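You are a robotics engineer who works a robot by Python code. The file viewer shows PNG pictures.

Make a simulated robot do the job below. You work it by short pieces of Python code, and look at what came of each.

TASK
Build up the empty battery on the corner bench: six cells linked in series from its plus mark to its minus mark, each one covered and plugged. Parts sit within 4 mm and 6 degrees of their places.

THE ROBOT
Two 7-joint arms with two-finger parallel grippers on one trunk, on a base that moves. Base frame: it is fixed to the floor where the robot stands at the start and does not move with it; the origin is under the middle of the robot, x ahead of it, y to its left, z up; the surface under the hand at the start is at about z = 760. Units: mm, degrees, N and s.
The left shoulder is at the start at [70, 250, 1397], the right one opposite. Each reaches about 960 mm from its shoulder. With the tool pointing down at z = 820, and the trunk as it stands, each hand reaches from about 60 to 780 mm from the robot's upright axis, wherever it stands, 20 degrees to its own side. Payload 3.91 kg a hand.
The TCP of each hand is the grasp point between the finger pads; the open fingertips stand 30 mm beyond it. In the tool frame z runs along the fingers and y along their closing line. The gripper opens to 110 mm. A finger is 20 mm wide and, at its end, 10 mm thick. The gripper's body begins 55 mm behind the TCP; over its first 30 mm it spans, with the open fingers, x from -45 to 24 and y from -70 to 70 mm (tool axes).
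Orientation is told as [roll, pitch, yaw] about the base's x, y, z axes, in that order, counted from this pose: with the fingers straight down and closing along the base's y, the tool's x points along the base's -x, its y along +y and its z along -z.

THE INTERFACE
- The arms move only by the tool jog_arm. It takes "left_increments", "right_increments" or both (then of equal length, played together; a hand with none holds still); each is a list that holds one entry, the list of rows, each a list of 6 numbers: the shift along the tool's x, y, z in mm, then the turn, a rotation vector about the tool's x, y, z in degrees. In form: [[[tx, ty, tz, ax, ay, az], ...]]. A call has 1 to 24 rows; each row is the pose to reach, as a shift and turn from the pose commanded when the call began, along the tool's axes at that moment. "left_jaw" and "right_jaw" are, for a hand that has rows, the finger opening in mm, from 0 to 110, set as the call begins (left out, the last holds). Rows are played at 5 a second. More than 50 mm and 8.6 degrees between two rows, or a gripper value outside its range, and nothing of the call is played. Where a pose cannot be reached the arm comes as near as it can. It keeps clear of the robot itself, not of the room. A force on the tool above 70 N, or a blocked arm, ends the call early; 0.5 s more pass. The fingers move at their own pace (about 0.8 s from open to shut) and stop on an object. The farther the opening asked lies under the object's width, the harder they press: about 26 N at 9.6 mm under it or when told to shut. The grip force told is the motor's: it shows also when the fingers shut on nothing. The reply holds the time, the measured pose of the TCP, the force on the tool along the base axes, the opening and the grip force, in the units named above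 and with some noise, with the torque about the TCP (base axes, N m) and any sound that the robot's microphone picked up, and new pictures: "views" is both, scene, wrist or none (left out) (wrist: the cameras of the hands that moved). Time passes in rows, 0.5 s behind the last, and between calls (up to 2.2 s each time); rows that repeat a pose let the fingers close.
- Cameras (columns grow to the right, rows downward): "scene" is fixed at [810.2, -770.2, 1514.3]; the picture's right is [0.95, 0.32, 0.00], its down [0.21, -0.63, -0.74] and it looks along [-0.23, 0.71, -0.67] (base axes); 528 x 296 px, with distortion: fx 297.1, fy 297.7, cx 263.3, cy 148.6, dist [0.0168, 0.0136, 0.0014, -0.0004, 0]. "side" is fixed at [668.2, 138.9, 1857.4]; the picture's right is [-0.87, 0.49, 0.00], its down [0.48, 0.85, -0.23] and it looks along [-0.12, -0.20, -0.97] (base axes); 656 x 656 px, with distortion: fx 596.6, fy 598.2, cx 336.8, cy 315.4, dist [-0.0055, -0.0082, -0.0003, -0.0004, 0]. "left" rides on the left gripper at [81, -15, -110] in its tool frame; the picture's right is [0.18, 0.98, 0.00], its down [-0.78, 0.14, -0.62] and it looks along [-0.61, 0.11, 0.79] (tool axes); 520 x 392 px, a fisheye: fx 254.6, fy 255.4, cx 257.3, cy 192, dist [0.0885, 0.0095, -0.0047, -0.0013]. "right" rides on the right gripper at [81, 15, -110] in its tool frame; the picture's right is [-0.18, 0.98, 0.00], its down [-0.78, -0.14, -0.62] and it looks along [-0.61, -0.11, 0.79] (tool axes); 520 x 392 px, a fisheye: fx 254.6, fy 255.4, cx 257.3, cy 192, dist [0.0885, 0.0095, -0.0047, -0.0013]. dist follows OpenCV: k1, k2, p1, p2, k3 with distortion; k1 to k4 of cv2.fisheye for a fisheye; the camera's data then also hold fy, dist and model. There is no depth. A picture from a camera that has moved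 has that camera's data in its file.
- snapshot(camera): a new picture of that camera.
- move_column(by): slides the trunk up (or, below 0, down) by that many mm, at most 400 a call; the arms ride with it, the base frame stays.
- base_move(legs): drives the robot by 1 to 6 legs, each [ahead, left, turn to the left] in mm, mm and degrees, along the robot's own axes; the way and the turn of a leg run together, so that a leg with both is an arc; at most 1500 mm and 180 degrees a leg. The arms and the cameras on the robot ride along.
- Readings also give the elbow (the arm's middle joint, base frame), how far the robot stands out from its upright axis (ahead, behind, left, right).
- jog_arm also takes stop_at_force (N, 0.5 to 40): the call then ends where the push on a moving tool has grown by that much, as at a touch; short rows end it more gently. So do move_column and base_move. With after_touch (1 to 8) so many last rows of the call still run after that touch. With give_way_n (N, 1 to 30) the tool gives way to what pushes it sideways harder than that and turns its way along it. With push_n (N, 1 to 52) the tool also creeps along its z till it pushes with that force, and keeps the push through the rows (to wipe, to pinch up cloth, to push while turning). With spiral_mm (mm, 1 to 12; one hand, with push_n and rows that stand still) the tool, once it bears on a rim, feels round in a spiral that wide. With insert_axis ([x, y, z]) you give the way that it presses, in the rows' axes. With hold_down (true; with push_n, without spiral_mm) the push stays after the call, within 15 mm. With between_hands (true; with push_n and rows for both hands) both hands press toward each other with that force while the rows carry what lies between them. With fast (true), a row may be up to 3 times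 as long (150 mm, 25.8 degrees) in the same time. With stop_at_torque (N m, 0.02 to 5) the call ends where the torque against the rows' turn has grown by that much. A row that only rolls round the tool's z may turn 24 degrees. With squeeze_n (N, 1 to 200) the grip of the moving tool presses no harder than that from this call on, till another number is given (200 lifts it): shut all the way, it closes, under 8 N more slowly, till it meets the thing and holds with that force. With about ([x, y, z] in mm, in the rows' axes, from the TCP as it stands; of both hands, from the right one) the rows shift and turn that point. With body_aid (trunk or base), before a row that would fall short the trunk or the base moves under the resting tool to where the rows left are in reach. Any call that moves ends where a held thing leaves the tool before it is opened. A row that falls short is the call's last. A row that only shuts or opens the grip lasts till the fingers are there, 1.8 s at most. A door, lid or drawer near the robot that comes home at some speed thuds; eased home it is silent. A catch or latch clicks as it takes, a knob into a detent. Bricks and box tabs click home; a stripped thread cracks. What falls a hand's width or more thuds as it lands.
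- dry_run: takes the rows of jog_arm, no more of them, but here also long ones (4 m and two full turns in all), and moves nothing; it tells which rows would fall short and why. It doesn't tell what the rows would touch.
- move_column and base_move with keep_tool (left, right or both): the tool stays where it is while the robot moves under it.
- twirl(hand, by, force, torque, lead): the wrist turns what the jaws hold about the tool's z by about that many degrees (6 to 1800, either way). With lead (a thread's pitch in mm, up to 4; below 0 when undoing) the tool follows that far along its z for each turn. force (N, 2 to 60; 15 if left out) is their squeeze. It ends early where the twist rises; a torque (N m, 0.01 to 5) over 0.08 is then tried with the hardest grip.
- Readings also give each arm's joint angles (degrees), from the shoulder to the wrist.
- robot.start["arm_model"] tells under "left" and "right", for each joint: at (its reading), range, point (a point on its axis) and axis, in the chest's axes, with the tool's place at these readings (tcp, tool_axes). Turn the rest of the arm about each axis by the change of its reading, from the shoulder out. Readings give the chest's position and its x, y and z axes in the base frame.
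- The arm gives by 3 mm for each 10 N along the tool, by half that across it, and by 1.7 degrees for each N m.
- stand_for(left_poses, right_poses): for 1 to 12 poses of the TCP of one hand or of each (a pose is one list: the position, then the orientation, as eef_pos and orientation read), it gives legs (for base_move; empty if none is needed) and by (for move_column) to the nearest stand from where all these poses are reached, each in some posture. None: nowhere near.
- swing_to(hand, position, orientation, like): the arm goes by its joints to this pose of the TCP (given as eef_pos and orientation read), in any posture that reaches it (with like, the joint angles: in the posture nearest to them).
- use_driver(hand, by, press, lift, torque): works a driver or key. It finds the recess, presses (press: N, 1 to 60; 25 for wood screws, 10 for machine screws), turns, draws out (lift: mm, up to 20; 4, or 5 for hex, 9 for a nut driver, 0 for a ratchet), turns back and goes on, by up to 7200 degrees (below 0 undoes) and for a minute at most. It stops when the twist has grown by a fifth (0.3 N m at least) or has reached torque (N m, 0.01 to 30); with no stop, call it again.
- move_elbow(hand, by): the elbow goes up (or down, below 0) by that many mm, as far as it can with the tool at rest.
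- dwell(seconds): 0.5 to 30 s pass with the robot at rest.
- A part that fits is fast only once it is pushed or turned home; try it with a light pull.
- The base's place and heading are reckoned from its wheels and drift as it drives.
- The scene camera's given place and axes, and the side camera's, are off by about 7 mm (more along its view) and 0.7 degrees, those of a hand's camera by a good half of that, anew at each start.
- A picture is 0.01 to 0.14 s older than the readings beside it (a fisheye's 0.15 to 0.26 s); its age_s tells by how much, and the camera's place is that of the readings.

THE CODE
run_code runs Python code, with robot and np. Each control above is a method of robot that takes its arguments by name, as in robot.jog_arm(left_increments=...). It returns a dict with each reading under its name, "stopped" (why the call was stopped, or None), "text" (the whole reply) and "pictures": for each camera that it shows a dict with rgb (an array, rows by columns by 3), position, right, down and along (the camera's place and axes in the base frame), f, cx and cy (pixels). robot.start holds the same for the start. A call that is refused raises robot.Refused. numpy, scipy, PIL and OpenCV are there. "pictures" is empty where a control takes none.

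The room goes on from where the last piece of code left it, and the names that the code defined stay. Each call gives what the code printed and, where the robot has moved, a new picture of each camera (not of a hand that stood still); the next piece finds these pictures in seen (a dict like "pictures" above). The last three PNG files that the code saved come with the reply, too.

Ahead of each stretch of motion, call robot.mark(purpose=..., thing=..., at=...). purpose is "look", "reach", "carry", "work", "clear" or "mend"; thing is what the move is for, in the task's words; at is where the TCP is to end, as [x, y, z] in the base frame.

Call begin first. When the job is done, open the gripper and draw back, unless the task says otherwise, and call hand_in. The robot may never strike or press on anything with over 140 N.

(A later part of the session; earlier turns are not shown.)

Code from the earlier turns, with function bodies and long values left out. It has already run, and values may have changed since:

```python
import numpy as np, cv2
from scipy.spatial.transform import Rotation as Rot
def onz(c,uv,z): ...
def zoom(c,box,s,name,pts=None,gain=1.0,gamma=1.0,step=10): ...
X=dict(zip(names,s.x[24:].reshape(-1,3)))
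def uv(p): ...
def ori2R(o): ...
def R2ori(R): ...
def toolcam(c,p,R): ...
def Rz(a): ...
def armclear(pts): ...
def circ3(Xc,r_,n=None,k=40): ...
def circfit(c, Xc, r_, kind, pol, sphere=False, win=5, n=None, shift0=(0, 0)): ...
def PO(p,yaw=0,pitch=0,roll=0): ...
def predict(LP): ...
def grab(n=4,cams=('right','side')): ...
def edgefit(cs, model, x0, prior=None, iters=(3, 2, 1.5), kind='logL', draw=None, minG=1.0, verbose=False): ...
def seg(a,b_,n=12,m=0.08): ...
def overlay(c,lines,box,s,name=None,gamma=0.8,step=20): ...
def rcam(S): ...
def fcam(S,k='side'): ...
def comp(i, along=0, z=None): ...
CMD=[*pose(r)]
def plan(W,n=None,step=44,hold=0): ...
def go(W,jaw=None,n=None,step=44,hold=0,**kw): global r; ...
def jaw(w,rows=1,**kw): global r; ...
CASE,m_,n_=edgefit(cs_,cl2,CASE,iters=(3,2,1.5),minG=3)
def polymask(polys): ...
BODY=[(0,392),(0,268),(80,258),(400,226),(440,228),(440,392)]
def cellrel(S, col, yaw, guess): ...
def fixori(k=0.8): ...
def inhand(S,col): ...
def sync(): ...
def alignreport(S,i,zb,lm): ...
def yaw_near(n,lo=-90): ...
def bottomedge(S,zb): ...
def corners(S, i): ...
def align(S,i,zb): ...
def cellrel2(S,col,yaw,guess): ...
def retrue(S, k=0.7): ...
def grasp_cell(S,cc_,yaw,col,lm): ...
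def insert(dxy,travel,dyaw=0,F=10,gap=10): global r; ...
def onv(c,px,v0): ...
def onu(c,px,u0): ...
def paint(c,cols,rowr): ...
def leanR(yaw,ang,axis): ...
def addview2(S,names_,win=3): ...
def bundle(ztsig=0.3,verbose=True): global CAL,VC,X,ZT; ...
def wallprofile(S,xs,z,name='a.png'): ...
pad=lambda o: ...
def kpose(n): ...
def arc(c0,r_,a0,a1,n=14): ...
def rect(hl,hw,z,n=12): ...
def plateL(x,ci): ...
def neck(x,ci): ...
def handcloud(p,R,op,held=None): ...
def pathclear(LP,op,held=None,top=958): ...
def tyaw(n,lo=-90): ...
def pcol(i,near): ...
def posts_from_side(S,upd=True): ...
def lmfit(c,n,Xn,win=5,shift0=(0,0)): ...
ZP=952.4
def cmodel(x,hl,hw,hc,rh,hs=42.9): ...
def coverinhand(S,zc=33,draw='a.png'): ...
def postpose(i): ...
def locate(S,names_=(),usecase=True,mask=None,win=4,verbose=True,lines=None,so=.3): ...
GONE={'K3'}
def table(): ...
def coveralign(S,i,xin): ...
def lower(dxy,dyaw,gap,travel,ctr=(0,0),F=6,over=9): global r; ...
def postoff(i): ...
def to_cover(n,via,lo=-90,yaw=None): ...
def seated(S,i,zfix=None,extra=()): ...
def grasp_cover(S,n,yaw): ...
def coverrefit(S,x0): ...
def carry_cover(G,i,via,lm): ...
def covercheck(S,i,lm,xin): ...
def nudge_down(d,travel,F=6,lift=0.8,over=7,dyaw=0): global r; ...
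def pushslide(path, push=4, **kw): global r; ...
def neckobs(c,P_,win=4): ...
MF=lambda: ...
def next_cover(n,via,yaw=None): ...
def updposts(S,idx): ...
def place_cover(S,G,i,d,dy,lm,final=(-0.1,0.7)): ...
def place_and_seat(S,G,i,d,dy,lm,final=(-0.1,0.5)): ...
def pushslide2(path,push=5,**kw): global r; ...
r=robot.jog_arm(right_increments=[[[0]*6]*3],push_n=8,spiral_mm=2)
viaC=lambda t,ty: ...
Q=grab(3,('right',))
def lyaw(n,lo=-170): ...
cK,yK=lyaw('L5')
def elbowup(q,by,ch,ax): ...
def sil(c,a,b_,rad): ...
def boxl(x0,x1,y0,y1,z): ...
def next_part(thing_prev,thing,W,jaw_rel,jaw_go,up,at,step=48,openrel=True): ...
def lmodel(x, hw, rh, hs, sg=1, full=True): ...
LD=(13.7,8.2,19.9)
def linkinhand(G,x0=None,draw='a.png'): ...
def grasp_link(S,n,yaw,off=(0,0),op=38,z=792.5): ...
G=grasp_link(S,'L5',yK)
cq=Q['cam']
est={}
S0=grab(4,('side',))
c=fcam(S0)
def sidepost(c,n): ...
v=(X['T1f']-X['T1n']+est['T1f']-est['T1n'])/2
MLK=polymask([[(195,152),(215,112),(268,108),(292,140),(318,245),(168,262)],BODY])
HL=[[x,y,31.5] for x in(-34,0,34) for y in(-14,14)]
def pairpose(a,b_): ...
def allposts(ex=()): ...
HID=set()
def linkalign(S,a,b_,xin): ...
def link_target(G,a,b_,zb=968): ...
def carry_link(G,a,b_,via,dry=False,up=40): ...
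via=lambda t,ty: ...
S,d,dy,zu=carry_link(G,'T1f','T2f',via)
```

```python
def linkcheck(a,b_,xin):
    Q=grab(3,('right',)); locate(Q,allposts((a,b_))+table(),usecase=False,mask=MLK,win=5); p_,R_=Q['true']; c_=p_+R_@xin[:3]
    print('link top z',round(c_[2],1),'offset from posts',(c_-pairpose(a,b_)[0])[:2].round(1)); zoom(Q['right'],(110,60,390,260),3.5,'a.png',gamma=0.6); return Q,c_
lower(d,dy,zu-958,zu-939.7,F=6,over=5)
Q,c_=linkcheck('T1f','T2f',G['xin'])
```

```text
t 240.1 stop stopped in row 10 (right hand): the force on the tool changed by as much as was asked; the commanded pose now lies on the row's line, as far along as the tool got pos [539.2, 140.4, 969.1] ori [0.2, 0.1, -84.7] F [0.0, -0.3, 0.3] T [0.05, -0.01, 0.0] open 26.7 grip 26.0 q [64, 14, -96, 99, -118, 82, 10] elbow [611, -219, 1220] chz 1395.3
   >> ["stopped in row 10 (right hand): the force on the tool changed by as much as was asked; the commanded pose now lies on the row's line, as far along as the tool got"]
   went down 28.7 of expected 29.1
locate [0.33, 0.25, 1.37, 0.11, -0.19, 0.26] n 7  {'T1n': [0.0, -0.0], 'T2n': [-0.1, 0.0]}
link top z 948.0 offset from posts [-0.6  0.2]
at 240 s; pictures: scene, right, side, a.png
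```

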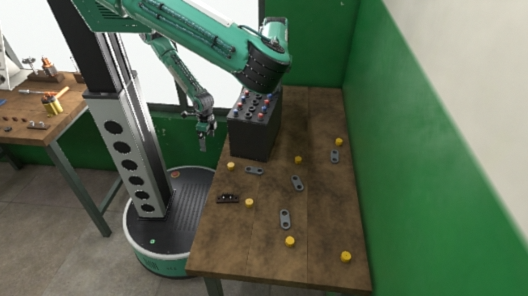

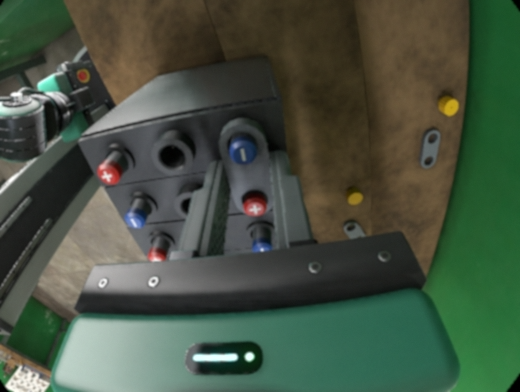

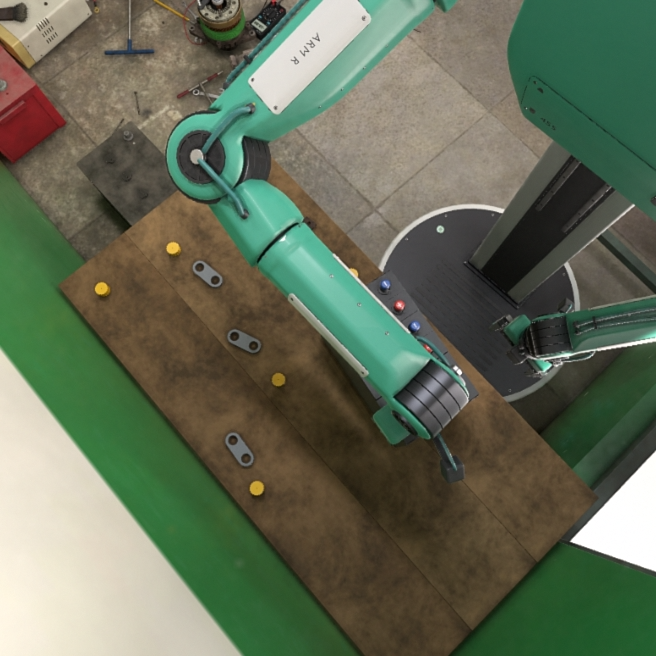

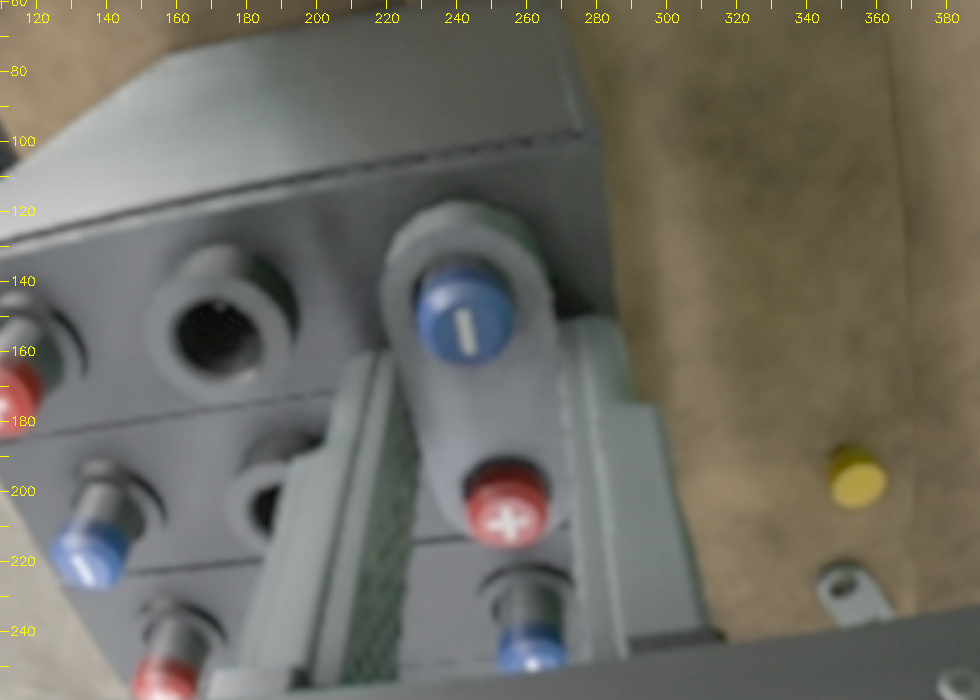

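```python
cK,yK=lyaw('L4'); off4=-8*np.array([np.cos(np.radians(yK+90)),np.sin(np.radians(yK+90))]); t4=cK[:2]+off4
W=[PO([640,112,1000],-84),PO([t4[0]-25,t4[1]+8,925],yK),PO([t4[0],t4[1],838],yK)]
def dry(W,up,op,held=None,extra=()):
    LP,_=plan([(CMD[0]+[0,0,up*.55],CMD[1]),(CMD[0]+[0,0,up],CMD[1])]+W+list(extra),step=48); o=predict(LP); pathclear(LP,op,held); return LP,o
LP,o=dry(W,30,36,extra=[PO([t4[0],t4[1],792],yK)]); print(uv(o[-1][2]).round())
print([np.round(p).tolist() for p,_ in LP])
```

```text
rows 14 ikerr 0.0 armclear 99 q [  56.    9.  -92.   38. -107.   60.  -47.] elbow [ 583. -187. 1172.]
case clearance [-11, 11, 12, 15, 49, 81, 115, 129, 143, 154, 165, 167, 167, 167] wall 18
[[ 190. -215. 1394.]
 [ 196. -291. 1394.]
 [ 296. -302. 1328.]
 [ 529. -307. 1172.]
 [ 619. -260. 1108.]
 [ 789. -124.  982.]
 [ 789. -124.  927.]]
[[539.0, 140.0, 977.0], [539.0, 140.0, 999.0], [564.0, 134.0, 1000.0], [609.0, 122.0, 1000.0], [648.0, 109.0, 1000.0], [683.0, 95.0, 992.0], [717.0, 80.0, 975.0], [747.0, 66.0, 953.0], [770.0, 56.0, 929.0], [784.0, 51.0, 900.0], [795.0, 48.0, 863.0], [797.0, 47.0, 826.0], [797.0, 47.0, 800.0], [797.0, 47.0, 792.0]]
at 240 s; pictures: none, as the robot has not moved
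```

```python
S=next_part('link','link',W,35,52,30,[t4[0],t4[1],792.5])
def posts_update(S,names_):
    c=fcam(S)
    for n in names_:
        Pn,rr,sc=sidepost(c,n); ok=sc>3 and 7<rr<8.3
        print(n,(Rz(CASE[3]).T@(Pn-X[n]))[:2].round(1).tolist(),round(rr,1),round(sc,1),'' if ok else 'SKIP',end=' | ')
        if ok: X[n]=Pn
    print()
posts_update(S,[n for n in X if n[0]=='T'])
zoom(S['side'],(300,260,500,460),5,'b.png',gamma=0.6)
overlay(S['cam'],lmodel(np.r_[cK,yK,0,0],*LD),(130,60,390,260),4,'a.png',gamma=0.6)
```

```text
t 240.9 stop None pos [539.1, 140.3, 968.6] ori [0.1, 0.1, -84.7] F [-0.2, -0.1, 0.7] T [0.05, -0.02, 0.01] open 34.7 grip 0.1 q [64, 14, -96, 99, -118, 82, 10] elbow [611, -219, 1220] chz 1395.4
t 244.6 stop None pos [796.9, 47.8, 840.1] ori [0.2, 0.2, -81.9] F [0.3, -0.7, -0.2] T [0.0, 0.0, -0.03] open 51.7 grip 0.0 q [60, 15, -92, 50, -108, 64, -40] elbow [601, -222, 1199] chz 1395.4
   meas-target [-0.4  0.5  2.1]
locate [1.15, -0.68, -0.9, 0.08, -0.13, 0.13] n 3  {'L4b': [-0.3, 0.6]}
[798.1  47.1 839.2] [  0.3   0.3 -81.8]
T1n [0.0, 0.0] 7.7 5.5  | T1f [0.2, 0.0] 7.5 4.2  | T2n [0.2, -0.0] 7.6 4.3  | T2f [-0.0, -0.1] 7.7 5.8  | T3n [-0.2, -0.2] 7.8 5.6  | T3f [0.5, -0.1] 7.6 4.2  | T4n [-0.0, 0.0] 7.7 4.1  | T4f [-0.2, -0.0] 7.8 5.6  | T5n [0.1, -0.0] 7.9 5.5  | T5f [-0.1, 0.1] 7.7 4.1  | T6n [0.1, 0.0] 7.5 4.0  | T6f [-0.0, 0.0] 7.9 5.2  |
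at 245 s; pictures: scene, right, side, b.png, a.png
```

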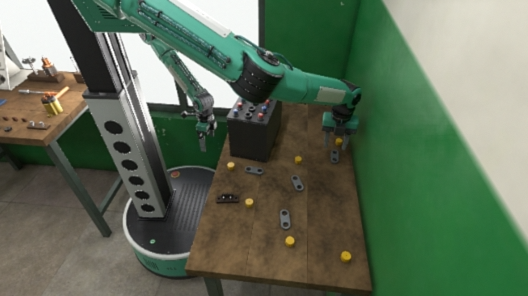

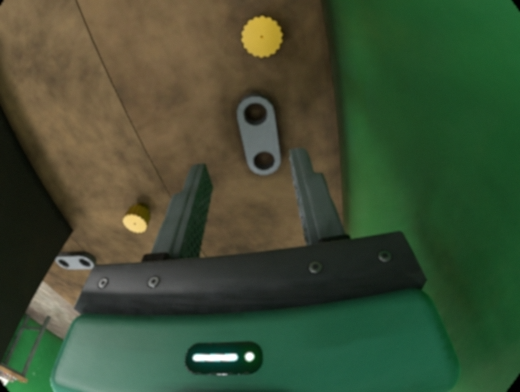

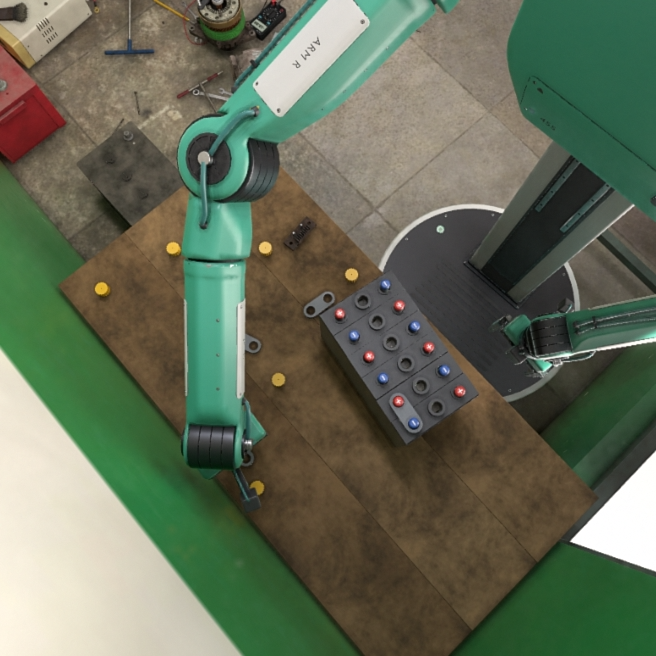

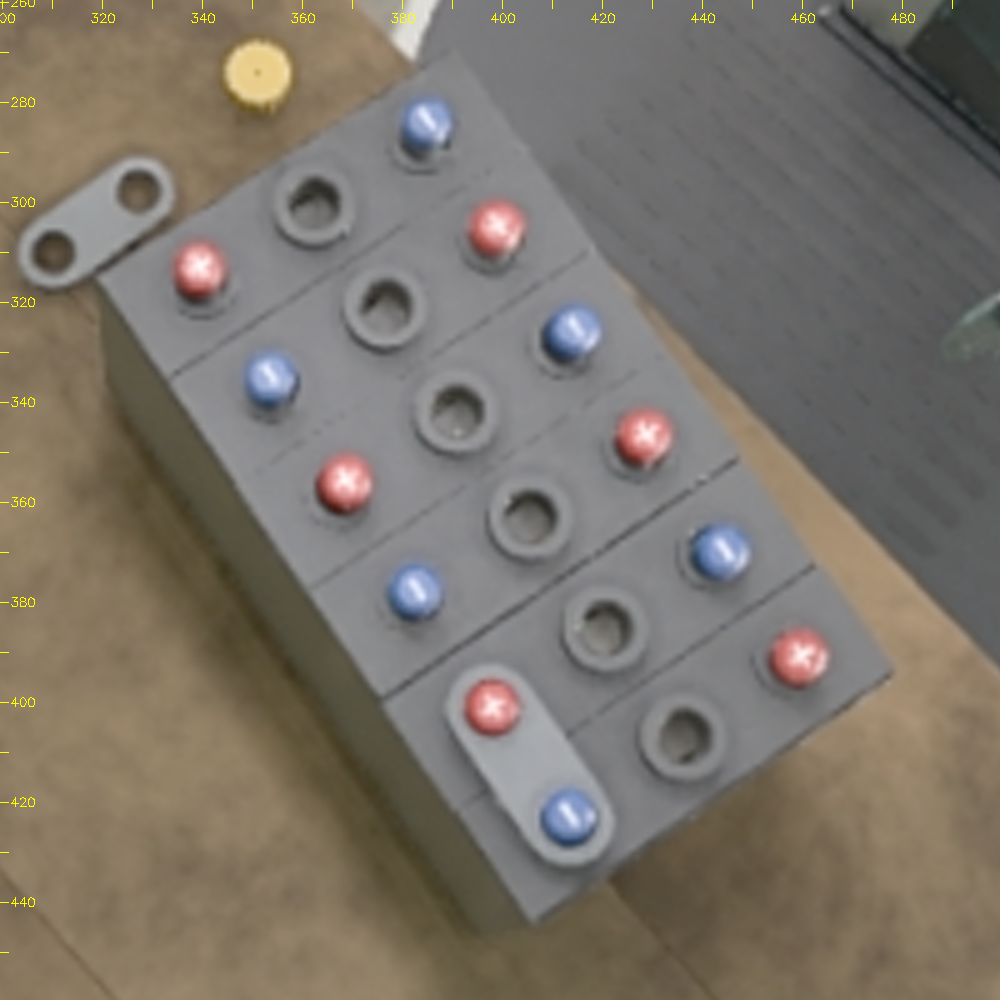

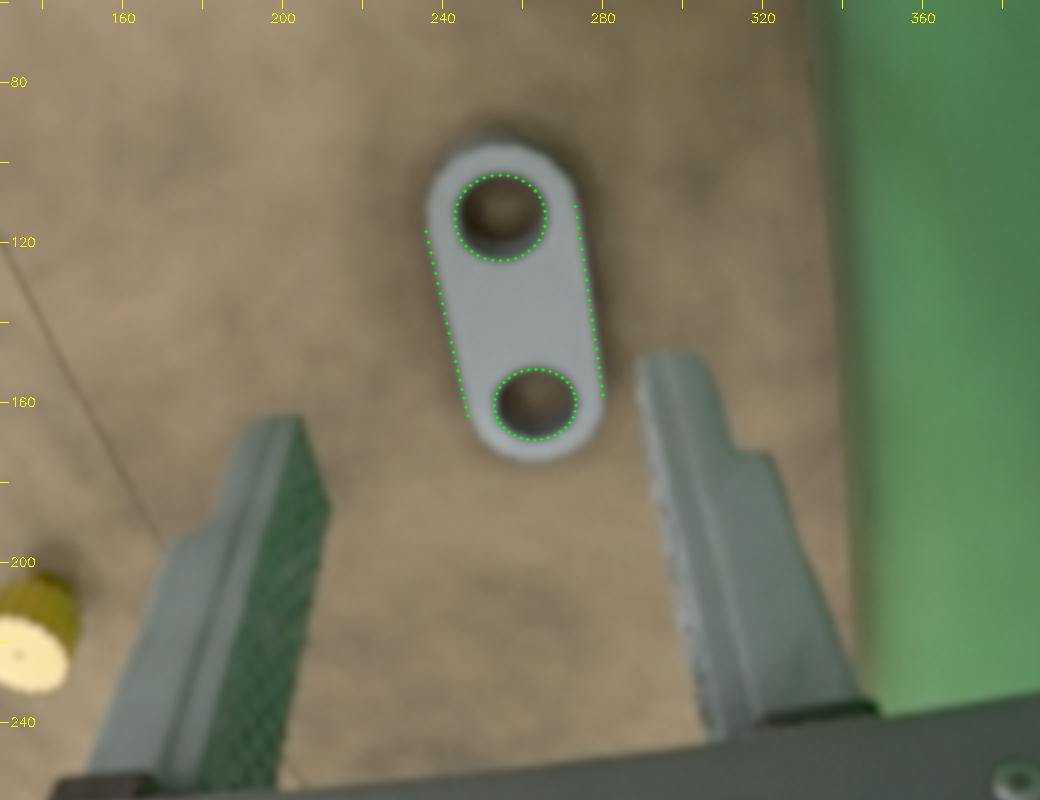

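```python
print(uv(onz(S['cam'],np.array([[331.,60],[337,140],[343,230]]),760)))
c=fcam(S); NK={}
for i in range(1,7):
    f_=circfit(c,comp(i,0,945.5),7.65,'logL',1,False,3); NK[i]=onz(c,f_[0],945.5)[0]+Rz(CASE[3])@[0.05,0.35,0]; print(i,(Rz(CASE[3]).T@(NK[i]-comp(i)))[:2].round(2),np.round(f_[1:],2))
for a,b_ in(('T2n','T3n'),('T3f','T4f'),('T4n','T5n'),('T5f','T6f')): print(a,b_,pairpose(a,b_))
SIDE_CLEAR=S
G=grasp_link(S,'L4',yK,off=off4,op=52)
```

```text
[[ 860.1  -79.8  760. ]
 [ 858.1 -144.1  760. ]
 [ 859.1 -252.9  760. ]]
1 [-0.3  0.8] [8.  4.1]
2 [0.7 1. ] [8.3 3.6]
3 [ 0.2 -0.2] [8.3 4.1]
4 [0.3 0.3] [8.3 3.7]
5 [-0.5  0.3] [8.2 4. ]
6 [-0.5  0.4] [8.1 4.2]
T2n T3n (array([457.2,  94.8, 952.4]), np.float64(92.31863869132287), np.float64(41.94585256815156))
T3f T4f (array([544.5,  60.1, 952.4]), np.float64(92.37438781330353), np.float64(39.05716066266625))
T4n T5n (array([461.6,  14.7, 952.4]), np.float64(95.74865112653684), np.float64(40.183847800608255))
T5f T6f (array([550. , -19.6, 952.4]), np.float64(92.43838199441406), np.float64(40.74375895384429))
t 246.0 stop None pos [797.5, 48.5, 792.4] ori [0.0, 0.2, -81.9] F [-0.1, 0.2, -0.4] T [0.02, -0.04, -0.02] open 51.7 grip 0.0 q [56, 9, -92, 39, -107, 60, -46] elbow [583, -192, 1174] chz 1395.4
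   meas-target [ 0.2  1.2 -0.1]
t 246.5 stop None pos [797.7, 48.7, 792.3] ori [-0.1, 0.2, -81.9] F [0.0, -0.4, 1.2] T [-0.01, 0.03, 0.02] open 26.6 grip 25.5 q [56, 9, -92, 39, -107, 60, -47] elbow [582, -191, 1176] chz 1395.4
link in hand [0.08, 0.06, 23.94, -0.28, -2.9, -0.03] 0.36 44
at 247 s; pictures: scene, right, side, a.png
```

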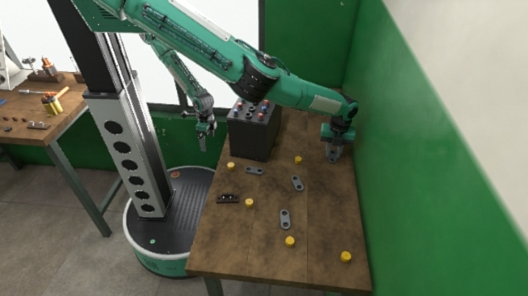

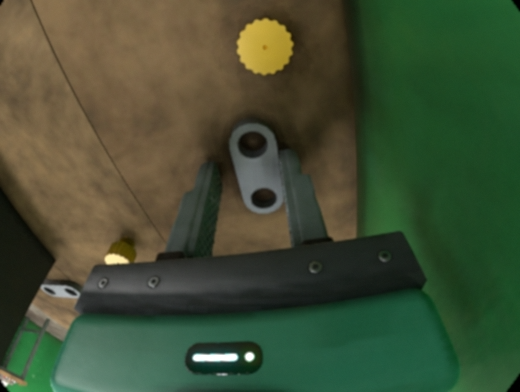

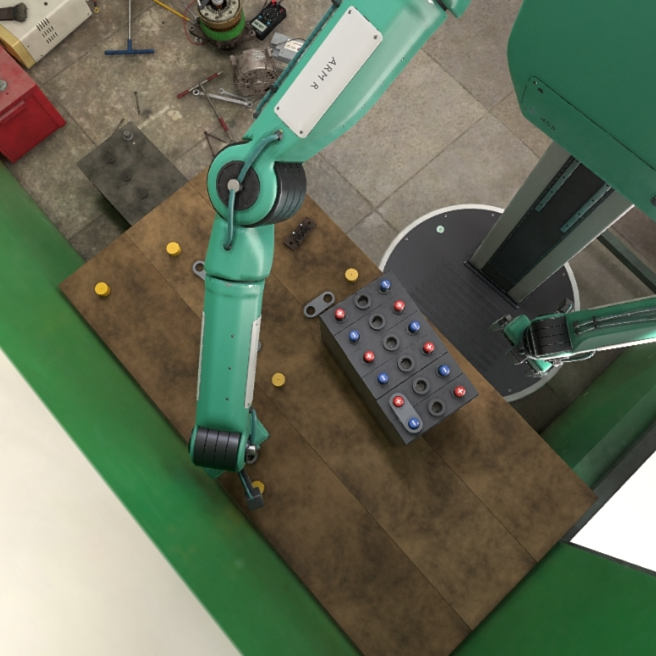

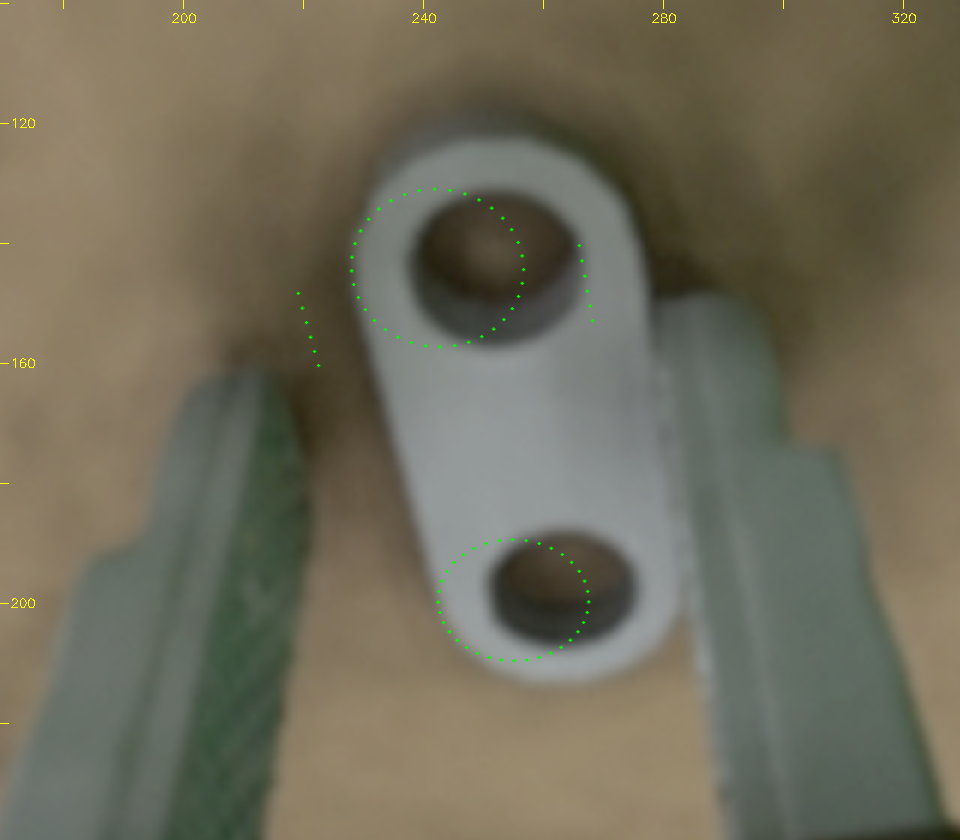

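```python
x=linkinhand(G,np.array([0,5.3,24,0,0,0]),draw='b.png'); x[1]=0; x[3:]=[0.2,0,0]; G['xin']=x; CMD[0][2]=768.6+x[2]
via=lambda t,ty:[PO([770,55,920],-83),PO([660,72,1005],-85),PO([540,88,1010],ty)]
S,d,dy,zu=carry_link(G,'T2n','T3n',via)
```

```text
link in hand [-1.47, 5.4, 25.64, 0.0, -0.09, 0.13] 0.21 90
rows 14 ikerr 0.0 armclear 107 q [  62.   18.  -96.  116. -121.   89.   25.] elbow [ 610. -241. 1210.]
case clearance [167, 167, 162, 147, 133, 120, 92, 58, 27, 20, 20, 17, 14, 12] wall 18
t 249.8 stop None pos [456.7, 97.7, 999.7] ori [-0.2, -0.1, -87.6] F [-0.8, 0.8, -0.7] T [0.03, -0.02, 0.01] open 26.6 grip 26.2 q [62, 17, -97, 115, -121, 88, 25] elbow [607, -241, 1212] chz 1395.4
   meas-target [-0.4  1.4 -2.2]
link in hand [-0.51, -0.22, 24.65, -0.56, -0.19, -0.97] 0.21 81
locate [1.38, 0.24, 2.33, -0.11, 0.08, 0.23] n 11  {'T1n': [-0.0, -0.8], 'T1f': [-0.1, -0.1], 'T2f': [0.0, 0.3], 'T3f': [0.1, 0.1], 'T4f': [0.0, -0.0], 'L3b': [14.7, 7.3]}
true [ 458.1   97.9 1002. ] [-0.29, -0.21, -87.37] shift [-0.77, -1.52] dyaw -0.11 underside z 968.0 968.2 post spacing 41.9
at 250 s; pictures: scene, right, side, b.png, a.png
```

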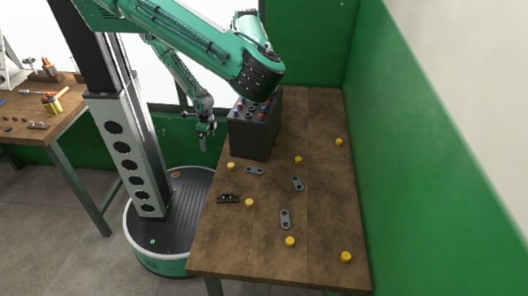

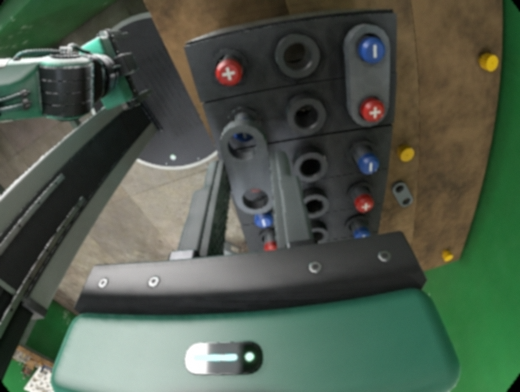

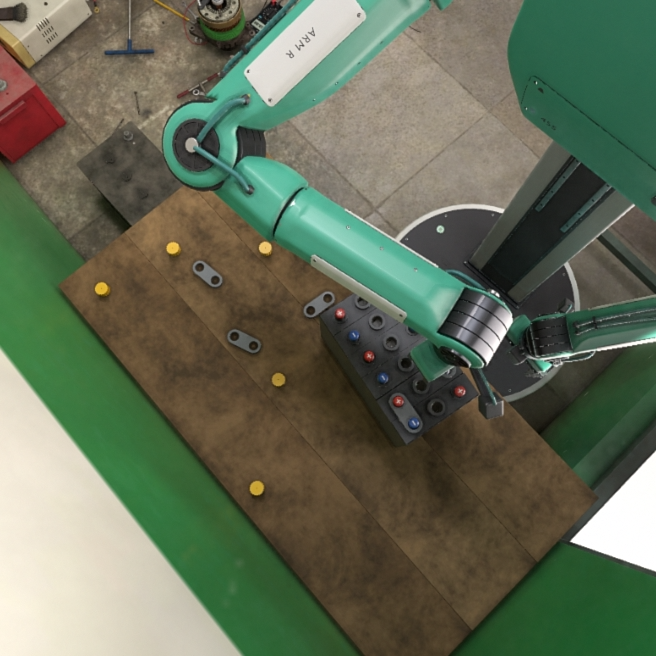

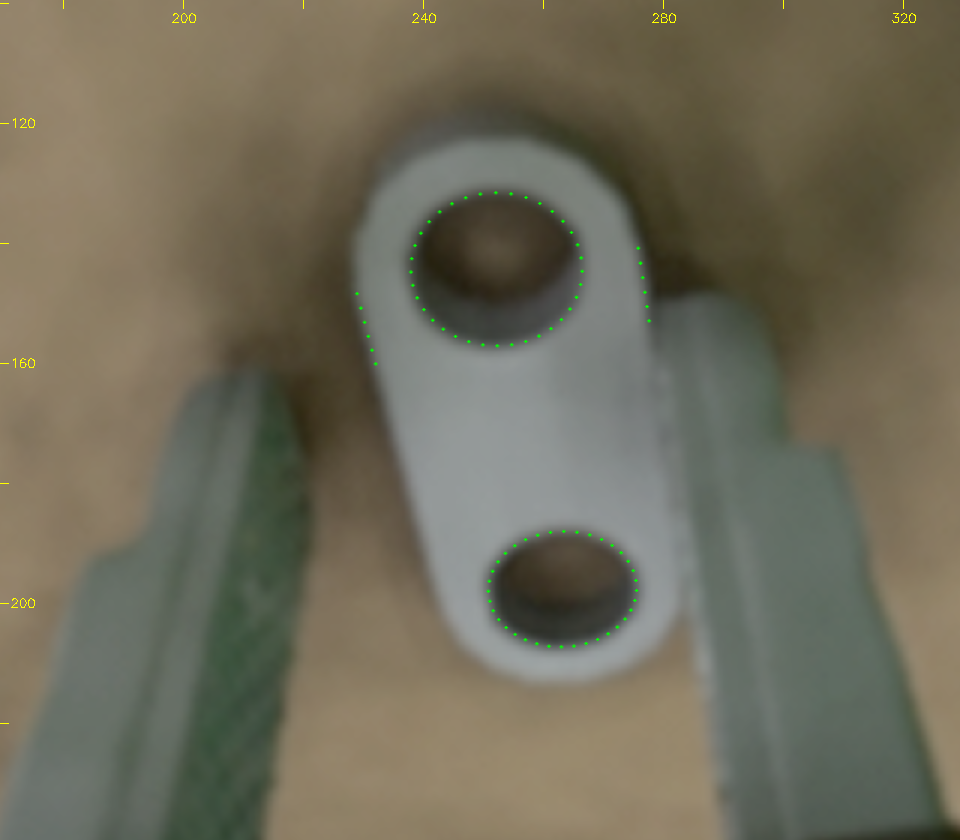

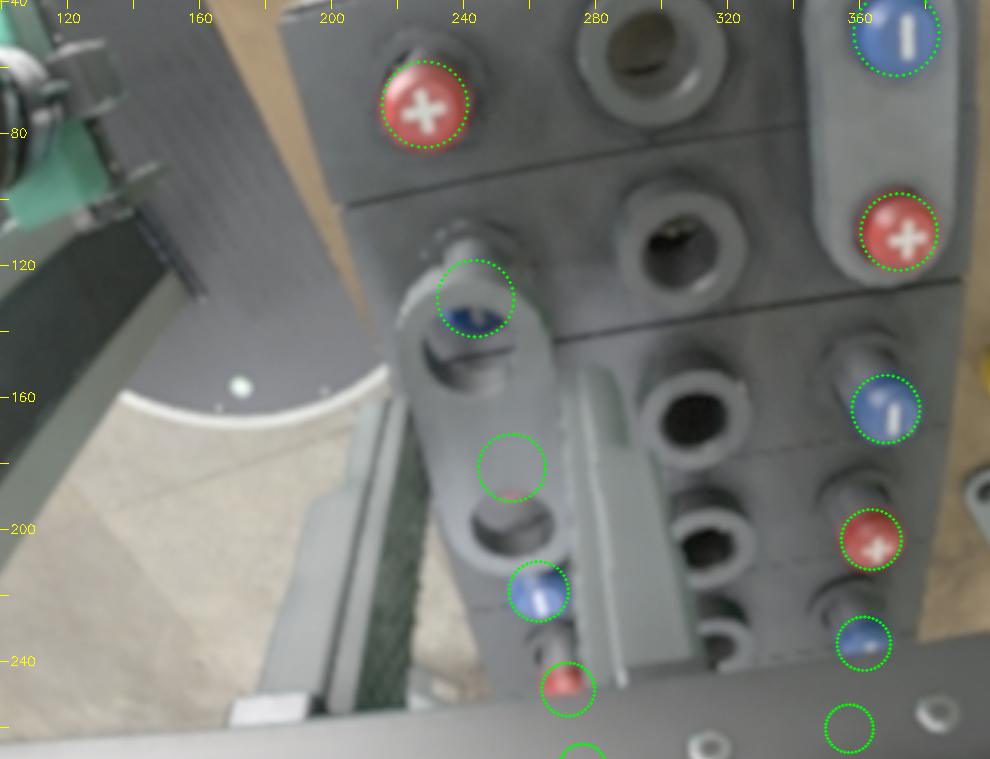

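```python
G['xin']=np.array([-0.9,-0.1,24.9,-0.1,0,0]); d,dy,zu=linkalign(S,'T2n','T3n',G['xin'])
lower(d,dy,zu-958,zu-939.7,F=8,over=5)
Q,c_=linkcheck('T2n','T3n',G['xin'])
```

```text
true [ 458.1   97.9 1002. ] [-0.29, -0.21, -87.37] shift [-0.65, -2.09] dyaw -0.41 underside z 968.8 968.9 post spacing 41.9
t 252.5 stop stopped in row 10 (right hand): the force on the tool changed by as much as was asked; the commanded pose now lies on the row's line, as far along as the tool got pos [456.8, 96.6, 972.0] ori [0.2, 0.0, -88.2] F [-0.6, -0.5, -0.5] T [-0.03, -0.01, -0.01] open 26.6 grip 25.8 q [60, 17, -99, 113, -124, 86, 24] elbow [602, -240, 1198] chz 1395.3
   >> ["stopped in row 10 (right hand): the force on the tool changed by as much as was asked; the commanded pose now lies on the row's line, as far along as the tool got"]
   went down 27.7 of expected 29.1
locate [0.86, -0.19, 2.3, -0.07, 0.21, 0.29] n 10  {'T1n': [0.0, -0.9], 'T1f': [-0.2, -0.1], 'T2f': [0.1, 0.2], 'T3f': [0.1, 0.1], 'T4f': [-0.1, -0.0]}
link top z 949.4 offset from posts [0.4 0.7]
at 252 s; pictures: scene, right, side, a.png
```

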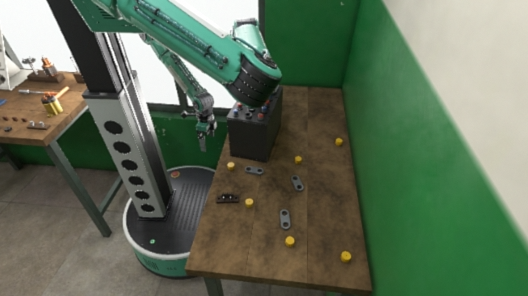

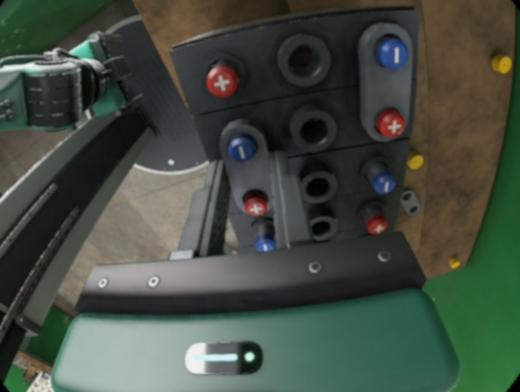

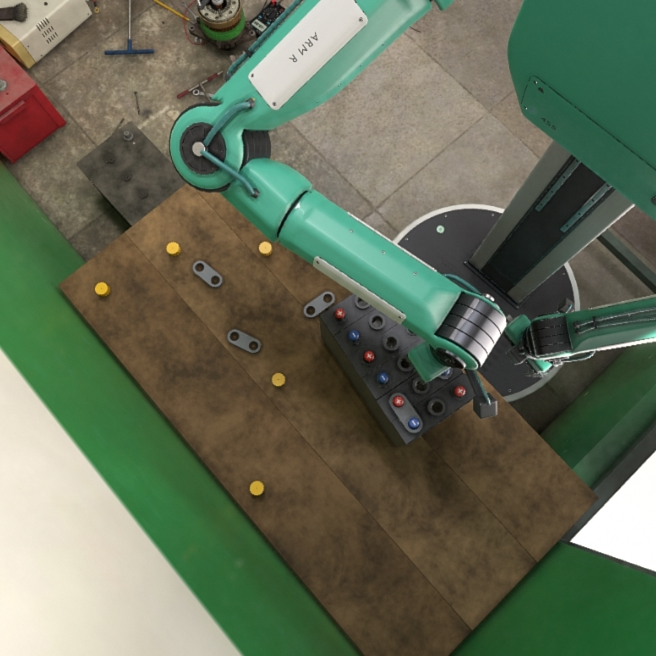

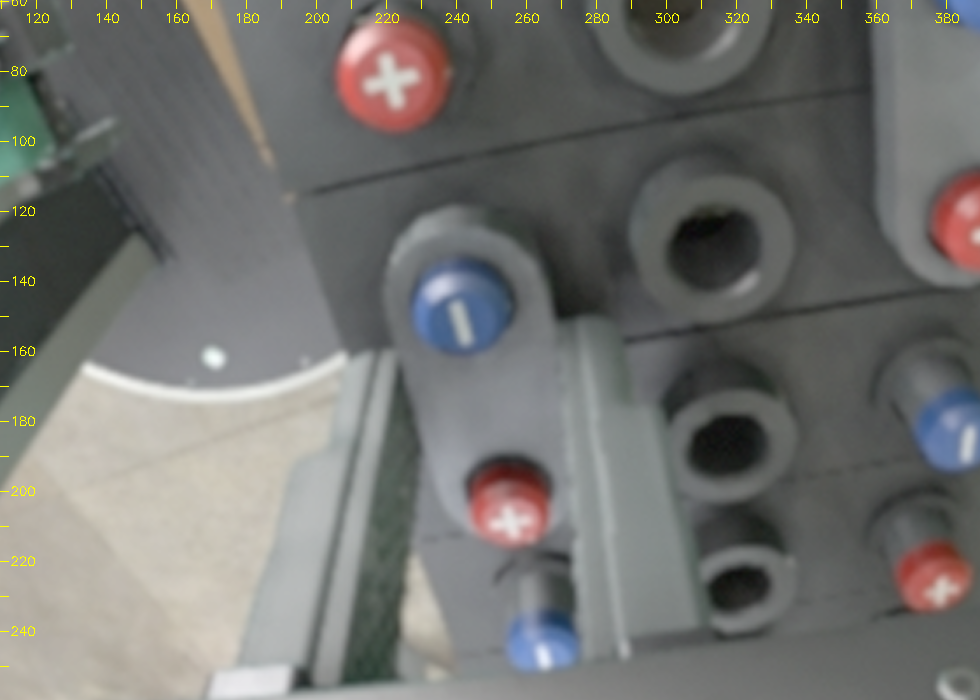

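```python
cK,yK=lyaw('L2'); print(cK,yK)
W=[PO([540,30,1008],-79),PO([640,-60,985],-66),PO([cK[0]-8,cK[1]+8,905],yK-1),PO([cK[0],cK[1],838],yK)]
LP,o=dry(W,32,36,extra=[PO([cK[0],cK[1],792],yK)])
assert min(armclear(x[2]) for x in o)>15
S=next_part('link','link',W,35,38.5,32,[cK[0],cK[1],792.5])
posts_update(S,[n for n in X if n[0]=='T'])
zoom(S['side'],(300,260,500,460),5,'b.png',gamma=0.6)
overlay(S['cam'],lmodel(np.r_[cK,yK,0,0],*LD),(130,60,390,260),4,'a.png',gamma=0.6)
```

```text
[ 707.3 -120.5  768.6] -56.063308611845514
rows 16 ikerr 0.0 armclear 80 q [  56.   38. -102.   78. -114.   54.  -57.] elbow [ 578. -385. 1207.]
case clearance [-8, 16, 19, 20, 20, 18, 12, 13, 37, 68, 78, 70, 63, 64, 64, 64] wall 139
t 253.4 stop None pos [457.3, 96.0, 971.5] ori [0.1, 0.0, -88.2] F [0.2, -0.1, 0.7] T [0.0, -0.03, 0.0] open 34.5 grip 0.0 q [60, 17, -99, 113, -124, 86, 24] elbow [602, -242, 1202] chz 1395.4
t 257.7 stop None pos [708.1, -122.2, 837.3] ori [-0.2, 0.0, -56.3] F [0.5, 0.4, 0.2] T [0.03, 0.03, 0.02] open 38.4 grip 0.0 q [59, 42, -101, 85, -114, 58, -54] elbow [581, -406, 1235] chz 1395.9
   meas-target [ 0.8 -1.7 -0.7]
locate [-0.18, 1.11, 1.48, 0.38, -0.04, 0.1] n 4  {}
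[ 707.9 -121.1  838.8] [  0.    0.3 -56.2]
T1n [0.0, -0.0] 7.7 5.5  | T1f [-0.0, -0.0] 7.5 4.2  | T2n [-0.0, 0.1] 7.4 4.2  | T2f [0.0, -0.0] 7.7 5.8  | T3n [0.1, 0.3] 7.7 5.6  | T3f [-0.0, -0.0] 7.6 4.3  | T4n [0.1, -0.1] 7.7 4.2  | T4f [0.0, -0.0] 7.8 5.6  | T5n [-0.1, 0.1] 7.9 5.7  | T5f [-0.0, -0.1] 7.7 4.2  | T6n [0.1, 0.0] 7.5 4.3  | T6f [0.0, 0.0] 7.9 5.4  |
at 258 s; pictures: scene, right, side, b.png, a.png
```

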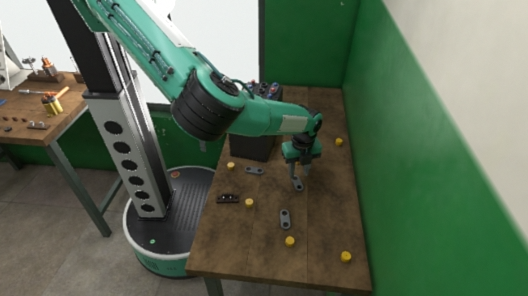

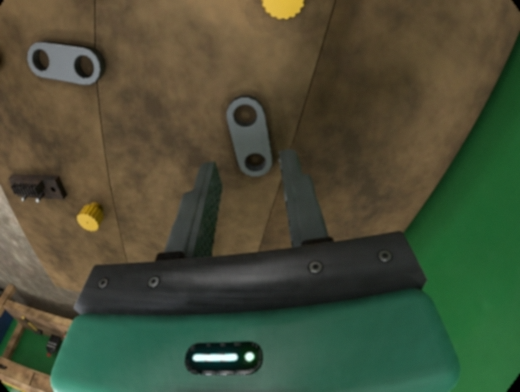

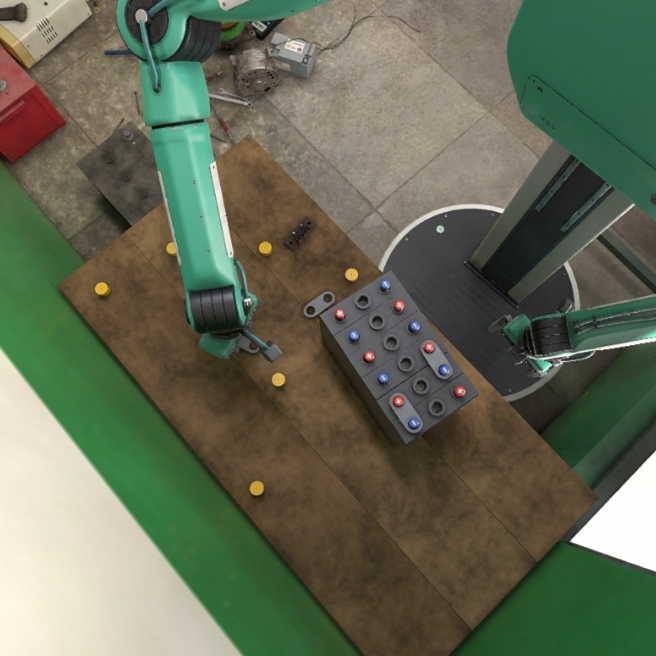

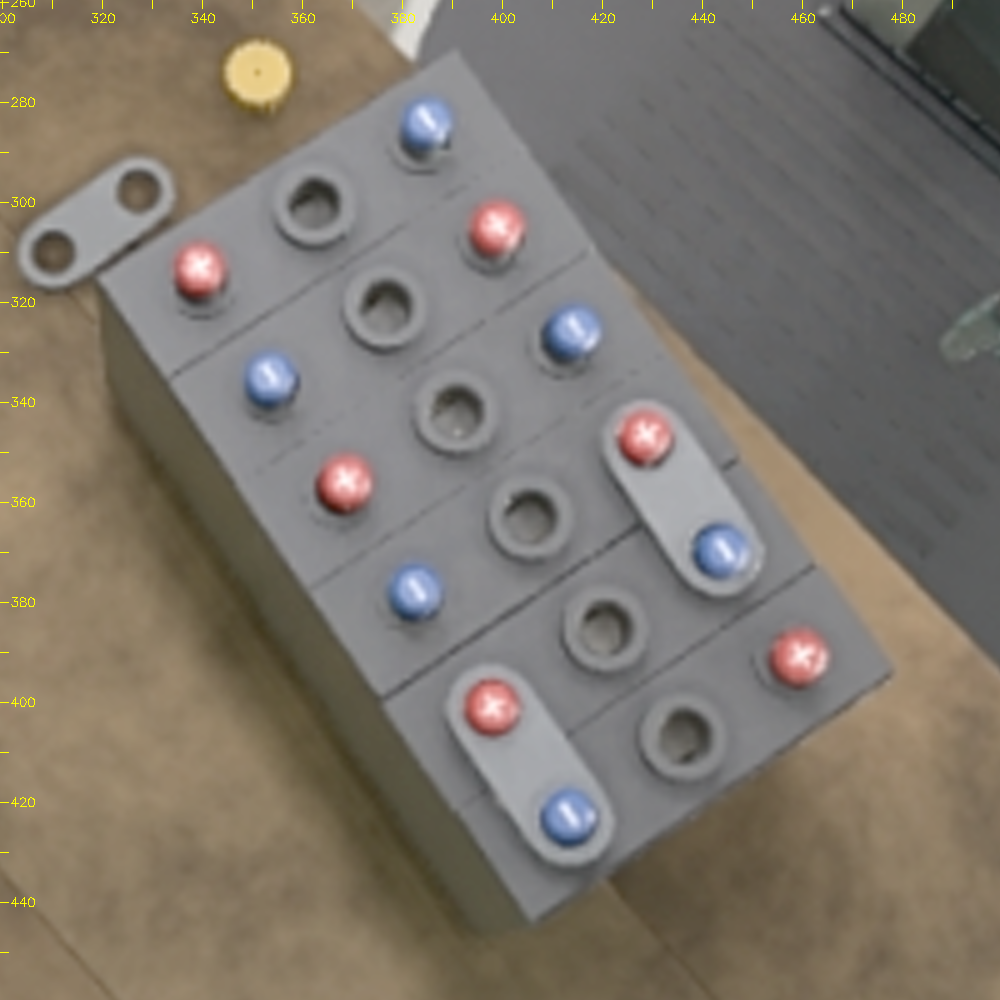

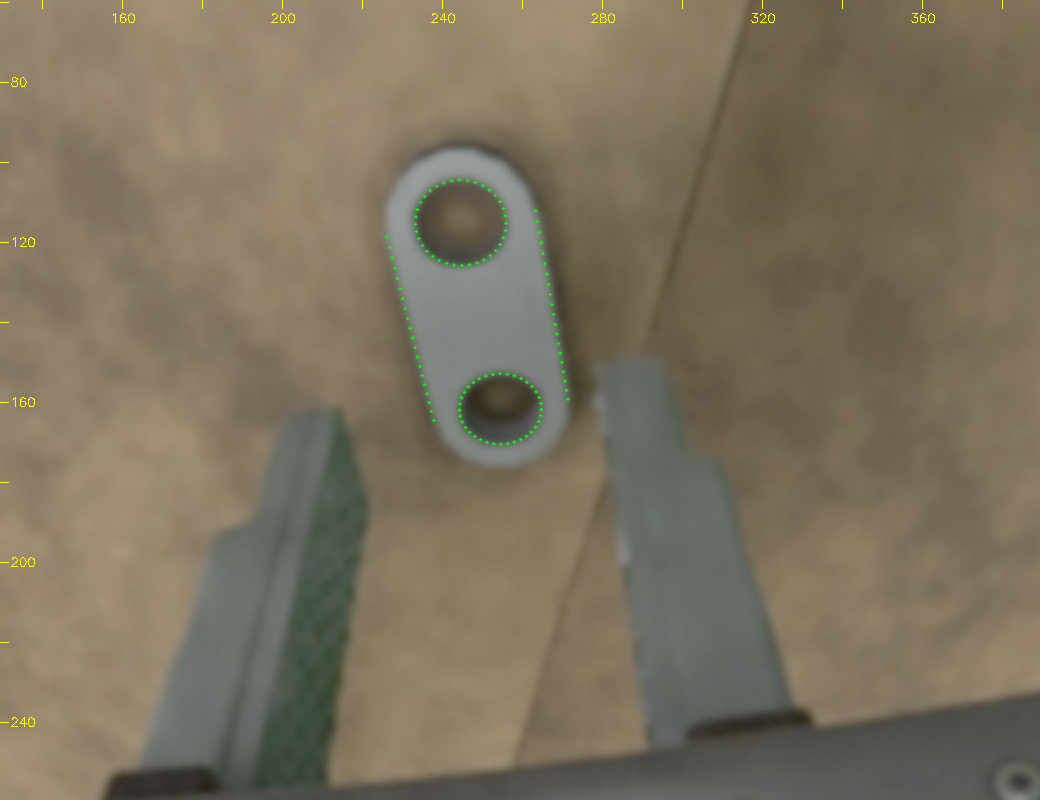

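```python
G=grasp_link(S,'L2',yK,op=38.5)
assert abs(G['xin'][1])<1 and abs(G['xin'][2]-24)<2.5 and abs(G['xin'][4])<1.5
via=lambda t,ty:[PO([695,-105,915],-60),PO([640,-40,1002],-72),PO([580,25,1010],ty+3)]
S,d,dy,zu=carry_link(G,'T3f','T4f',via)
```

```text
t 259.1 stop None pos [705.9, -120.2, 791.7] ori [-0.2, 0.1, -56.3] F [-0.6, 0.2, 0.0] T [-0.01, 0.02, -0.03] open 38.4 grip 0.0 q [56, 38, -102, 78, -114, 54, -56] elbow [577, -389, 1207] chz 1395.0
   meas-target [-1.4  0.3 -0.8]
t 259.7 stop None pos [706.3, -119.2, 791.3] ori [-0.4, -0.5, -56.3] F [0.1, 0.3, 0.7] T [0.02, -0.02, 0.01] open 26.8 grip 26.1 q [56, 38, -103, 78, -114, 54, -55] elbow [580, -382, 1210] chz 1395.0
link in hand [-0.41, -0.19, 23.94, 0.32, 0.27, -0.05] 0.21 90
rows 12 ikerr 0.0 armclear 81 q [  66.   26.  -96.  112. -116.   83.   12.] elbow [ 621. -298. 1242.]
case clearance [64, 64, 63, 75, 72, 63, 41, 26, 21, 19, 13, 11] wall 139
t 263.2 stop None pos [543.8, 59.5, 995.1] ori [0.0, -0.1, -87.2] F [-0.5, 0.0, -1.2] T [-0.01, 0.01, -0.03] open 26.8 grip 26.2 q [66, 26, -96, 111, -117, 83, 12] elbow [618, -296, 1242] chz 1394.6
   meas-target [-0.9 -1.  -5.1]
link in hand [0.24, -0.12, 23.41, 0.2, 1.26, -0.77] 0.24 90
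locate [2.72, 3.34, 4.01, -0.15, 0.34, -0.03] n 8  {'T1n': [-0.0, -0.0], 'T2n': [0.2, -0.3], 'T2f': [-1.8, 1.1], 'T3n': [-0.1, 0.0], 'T4n': [0.1, 0.2], 'T5n': [-0.1, 0.1]}
true [546.5  62.8 999.1] [-0.35, -0.24, -87.22] shift [-1.61, -2.26] dyaw -0.0 underside z 966.9 966.9 post spacing 39.1
at 263 s; pictures: scene, right, side, a.png
```

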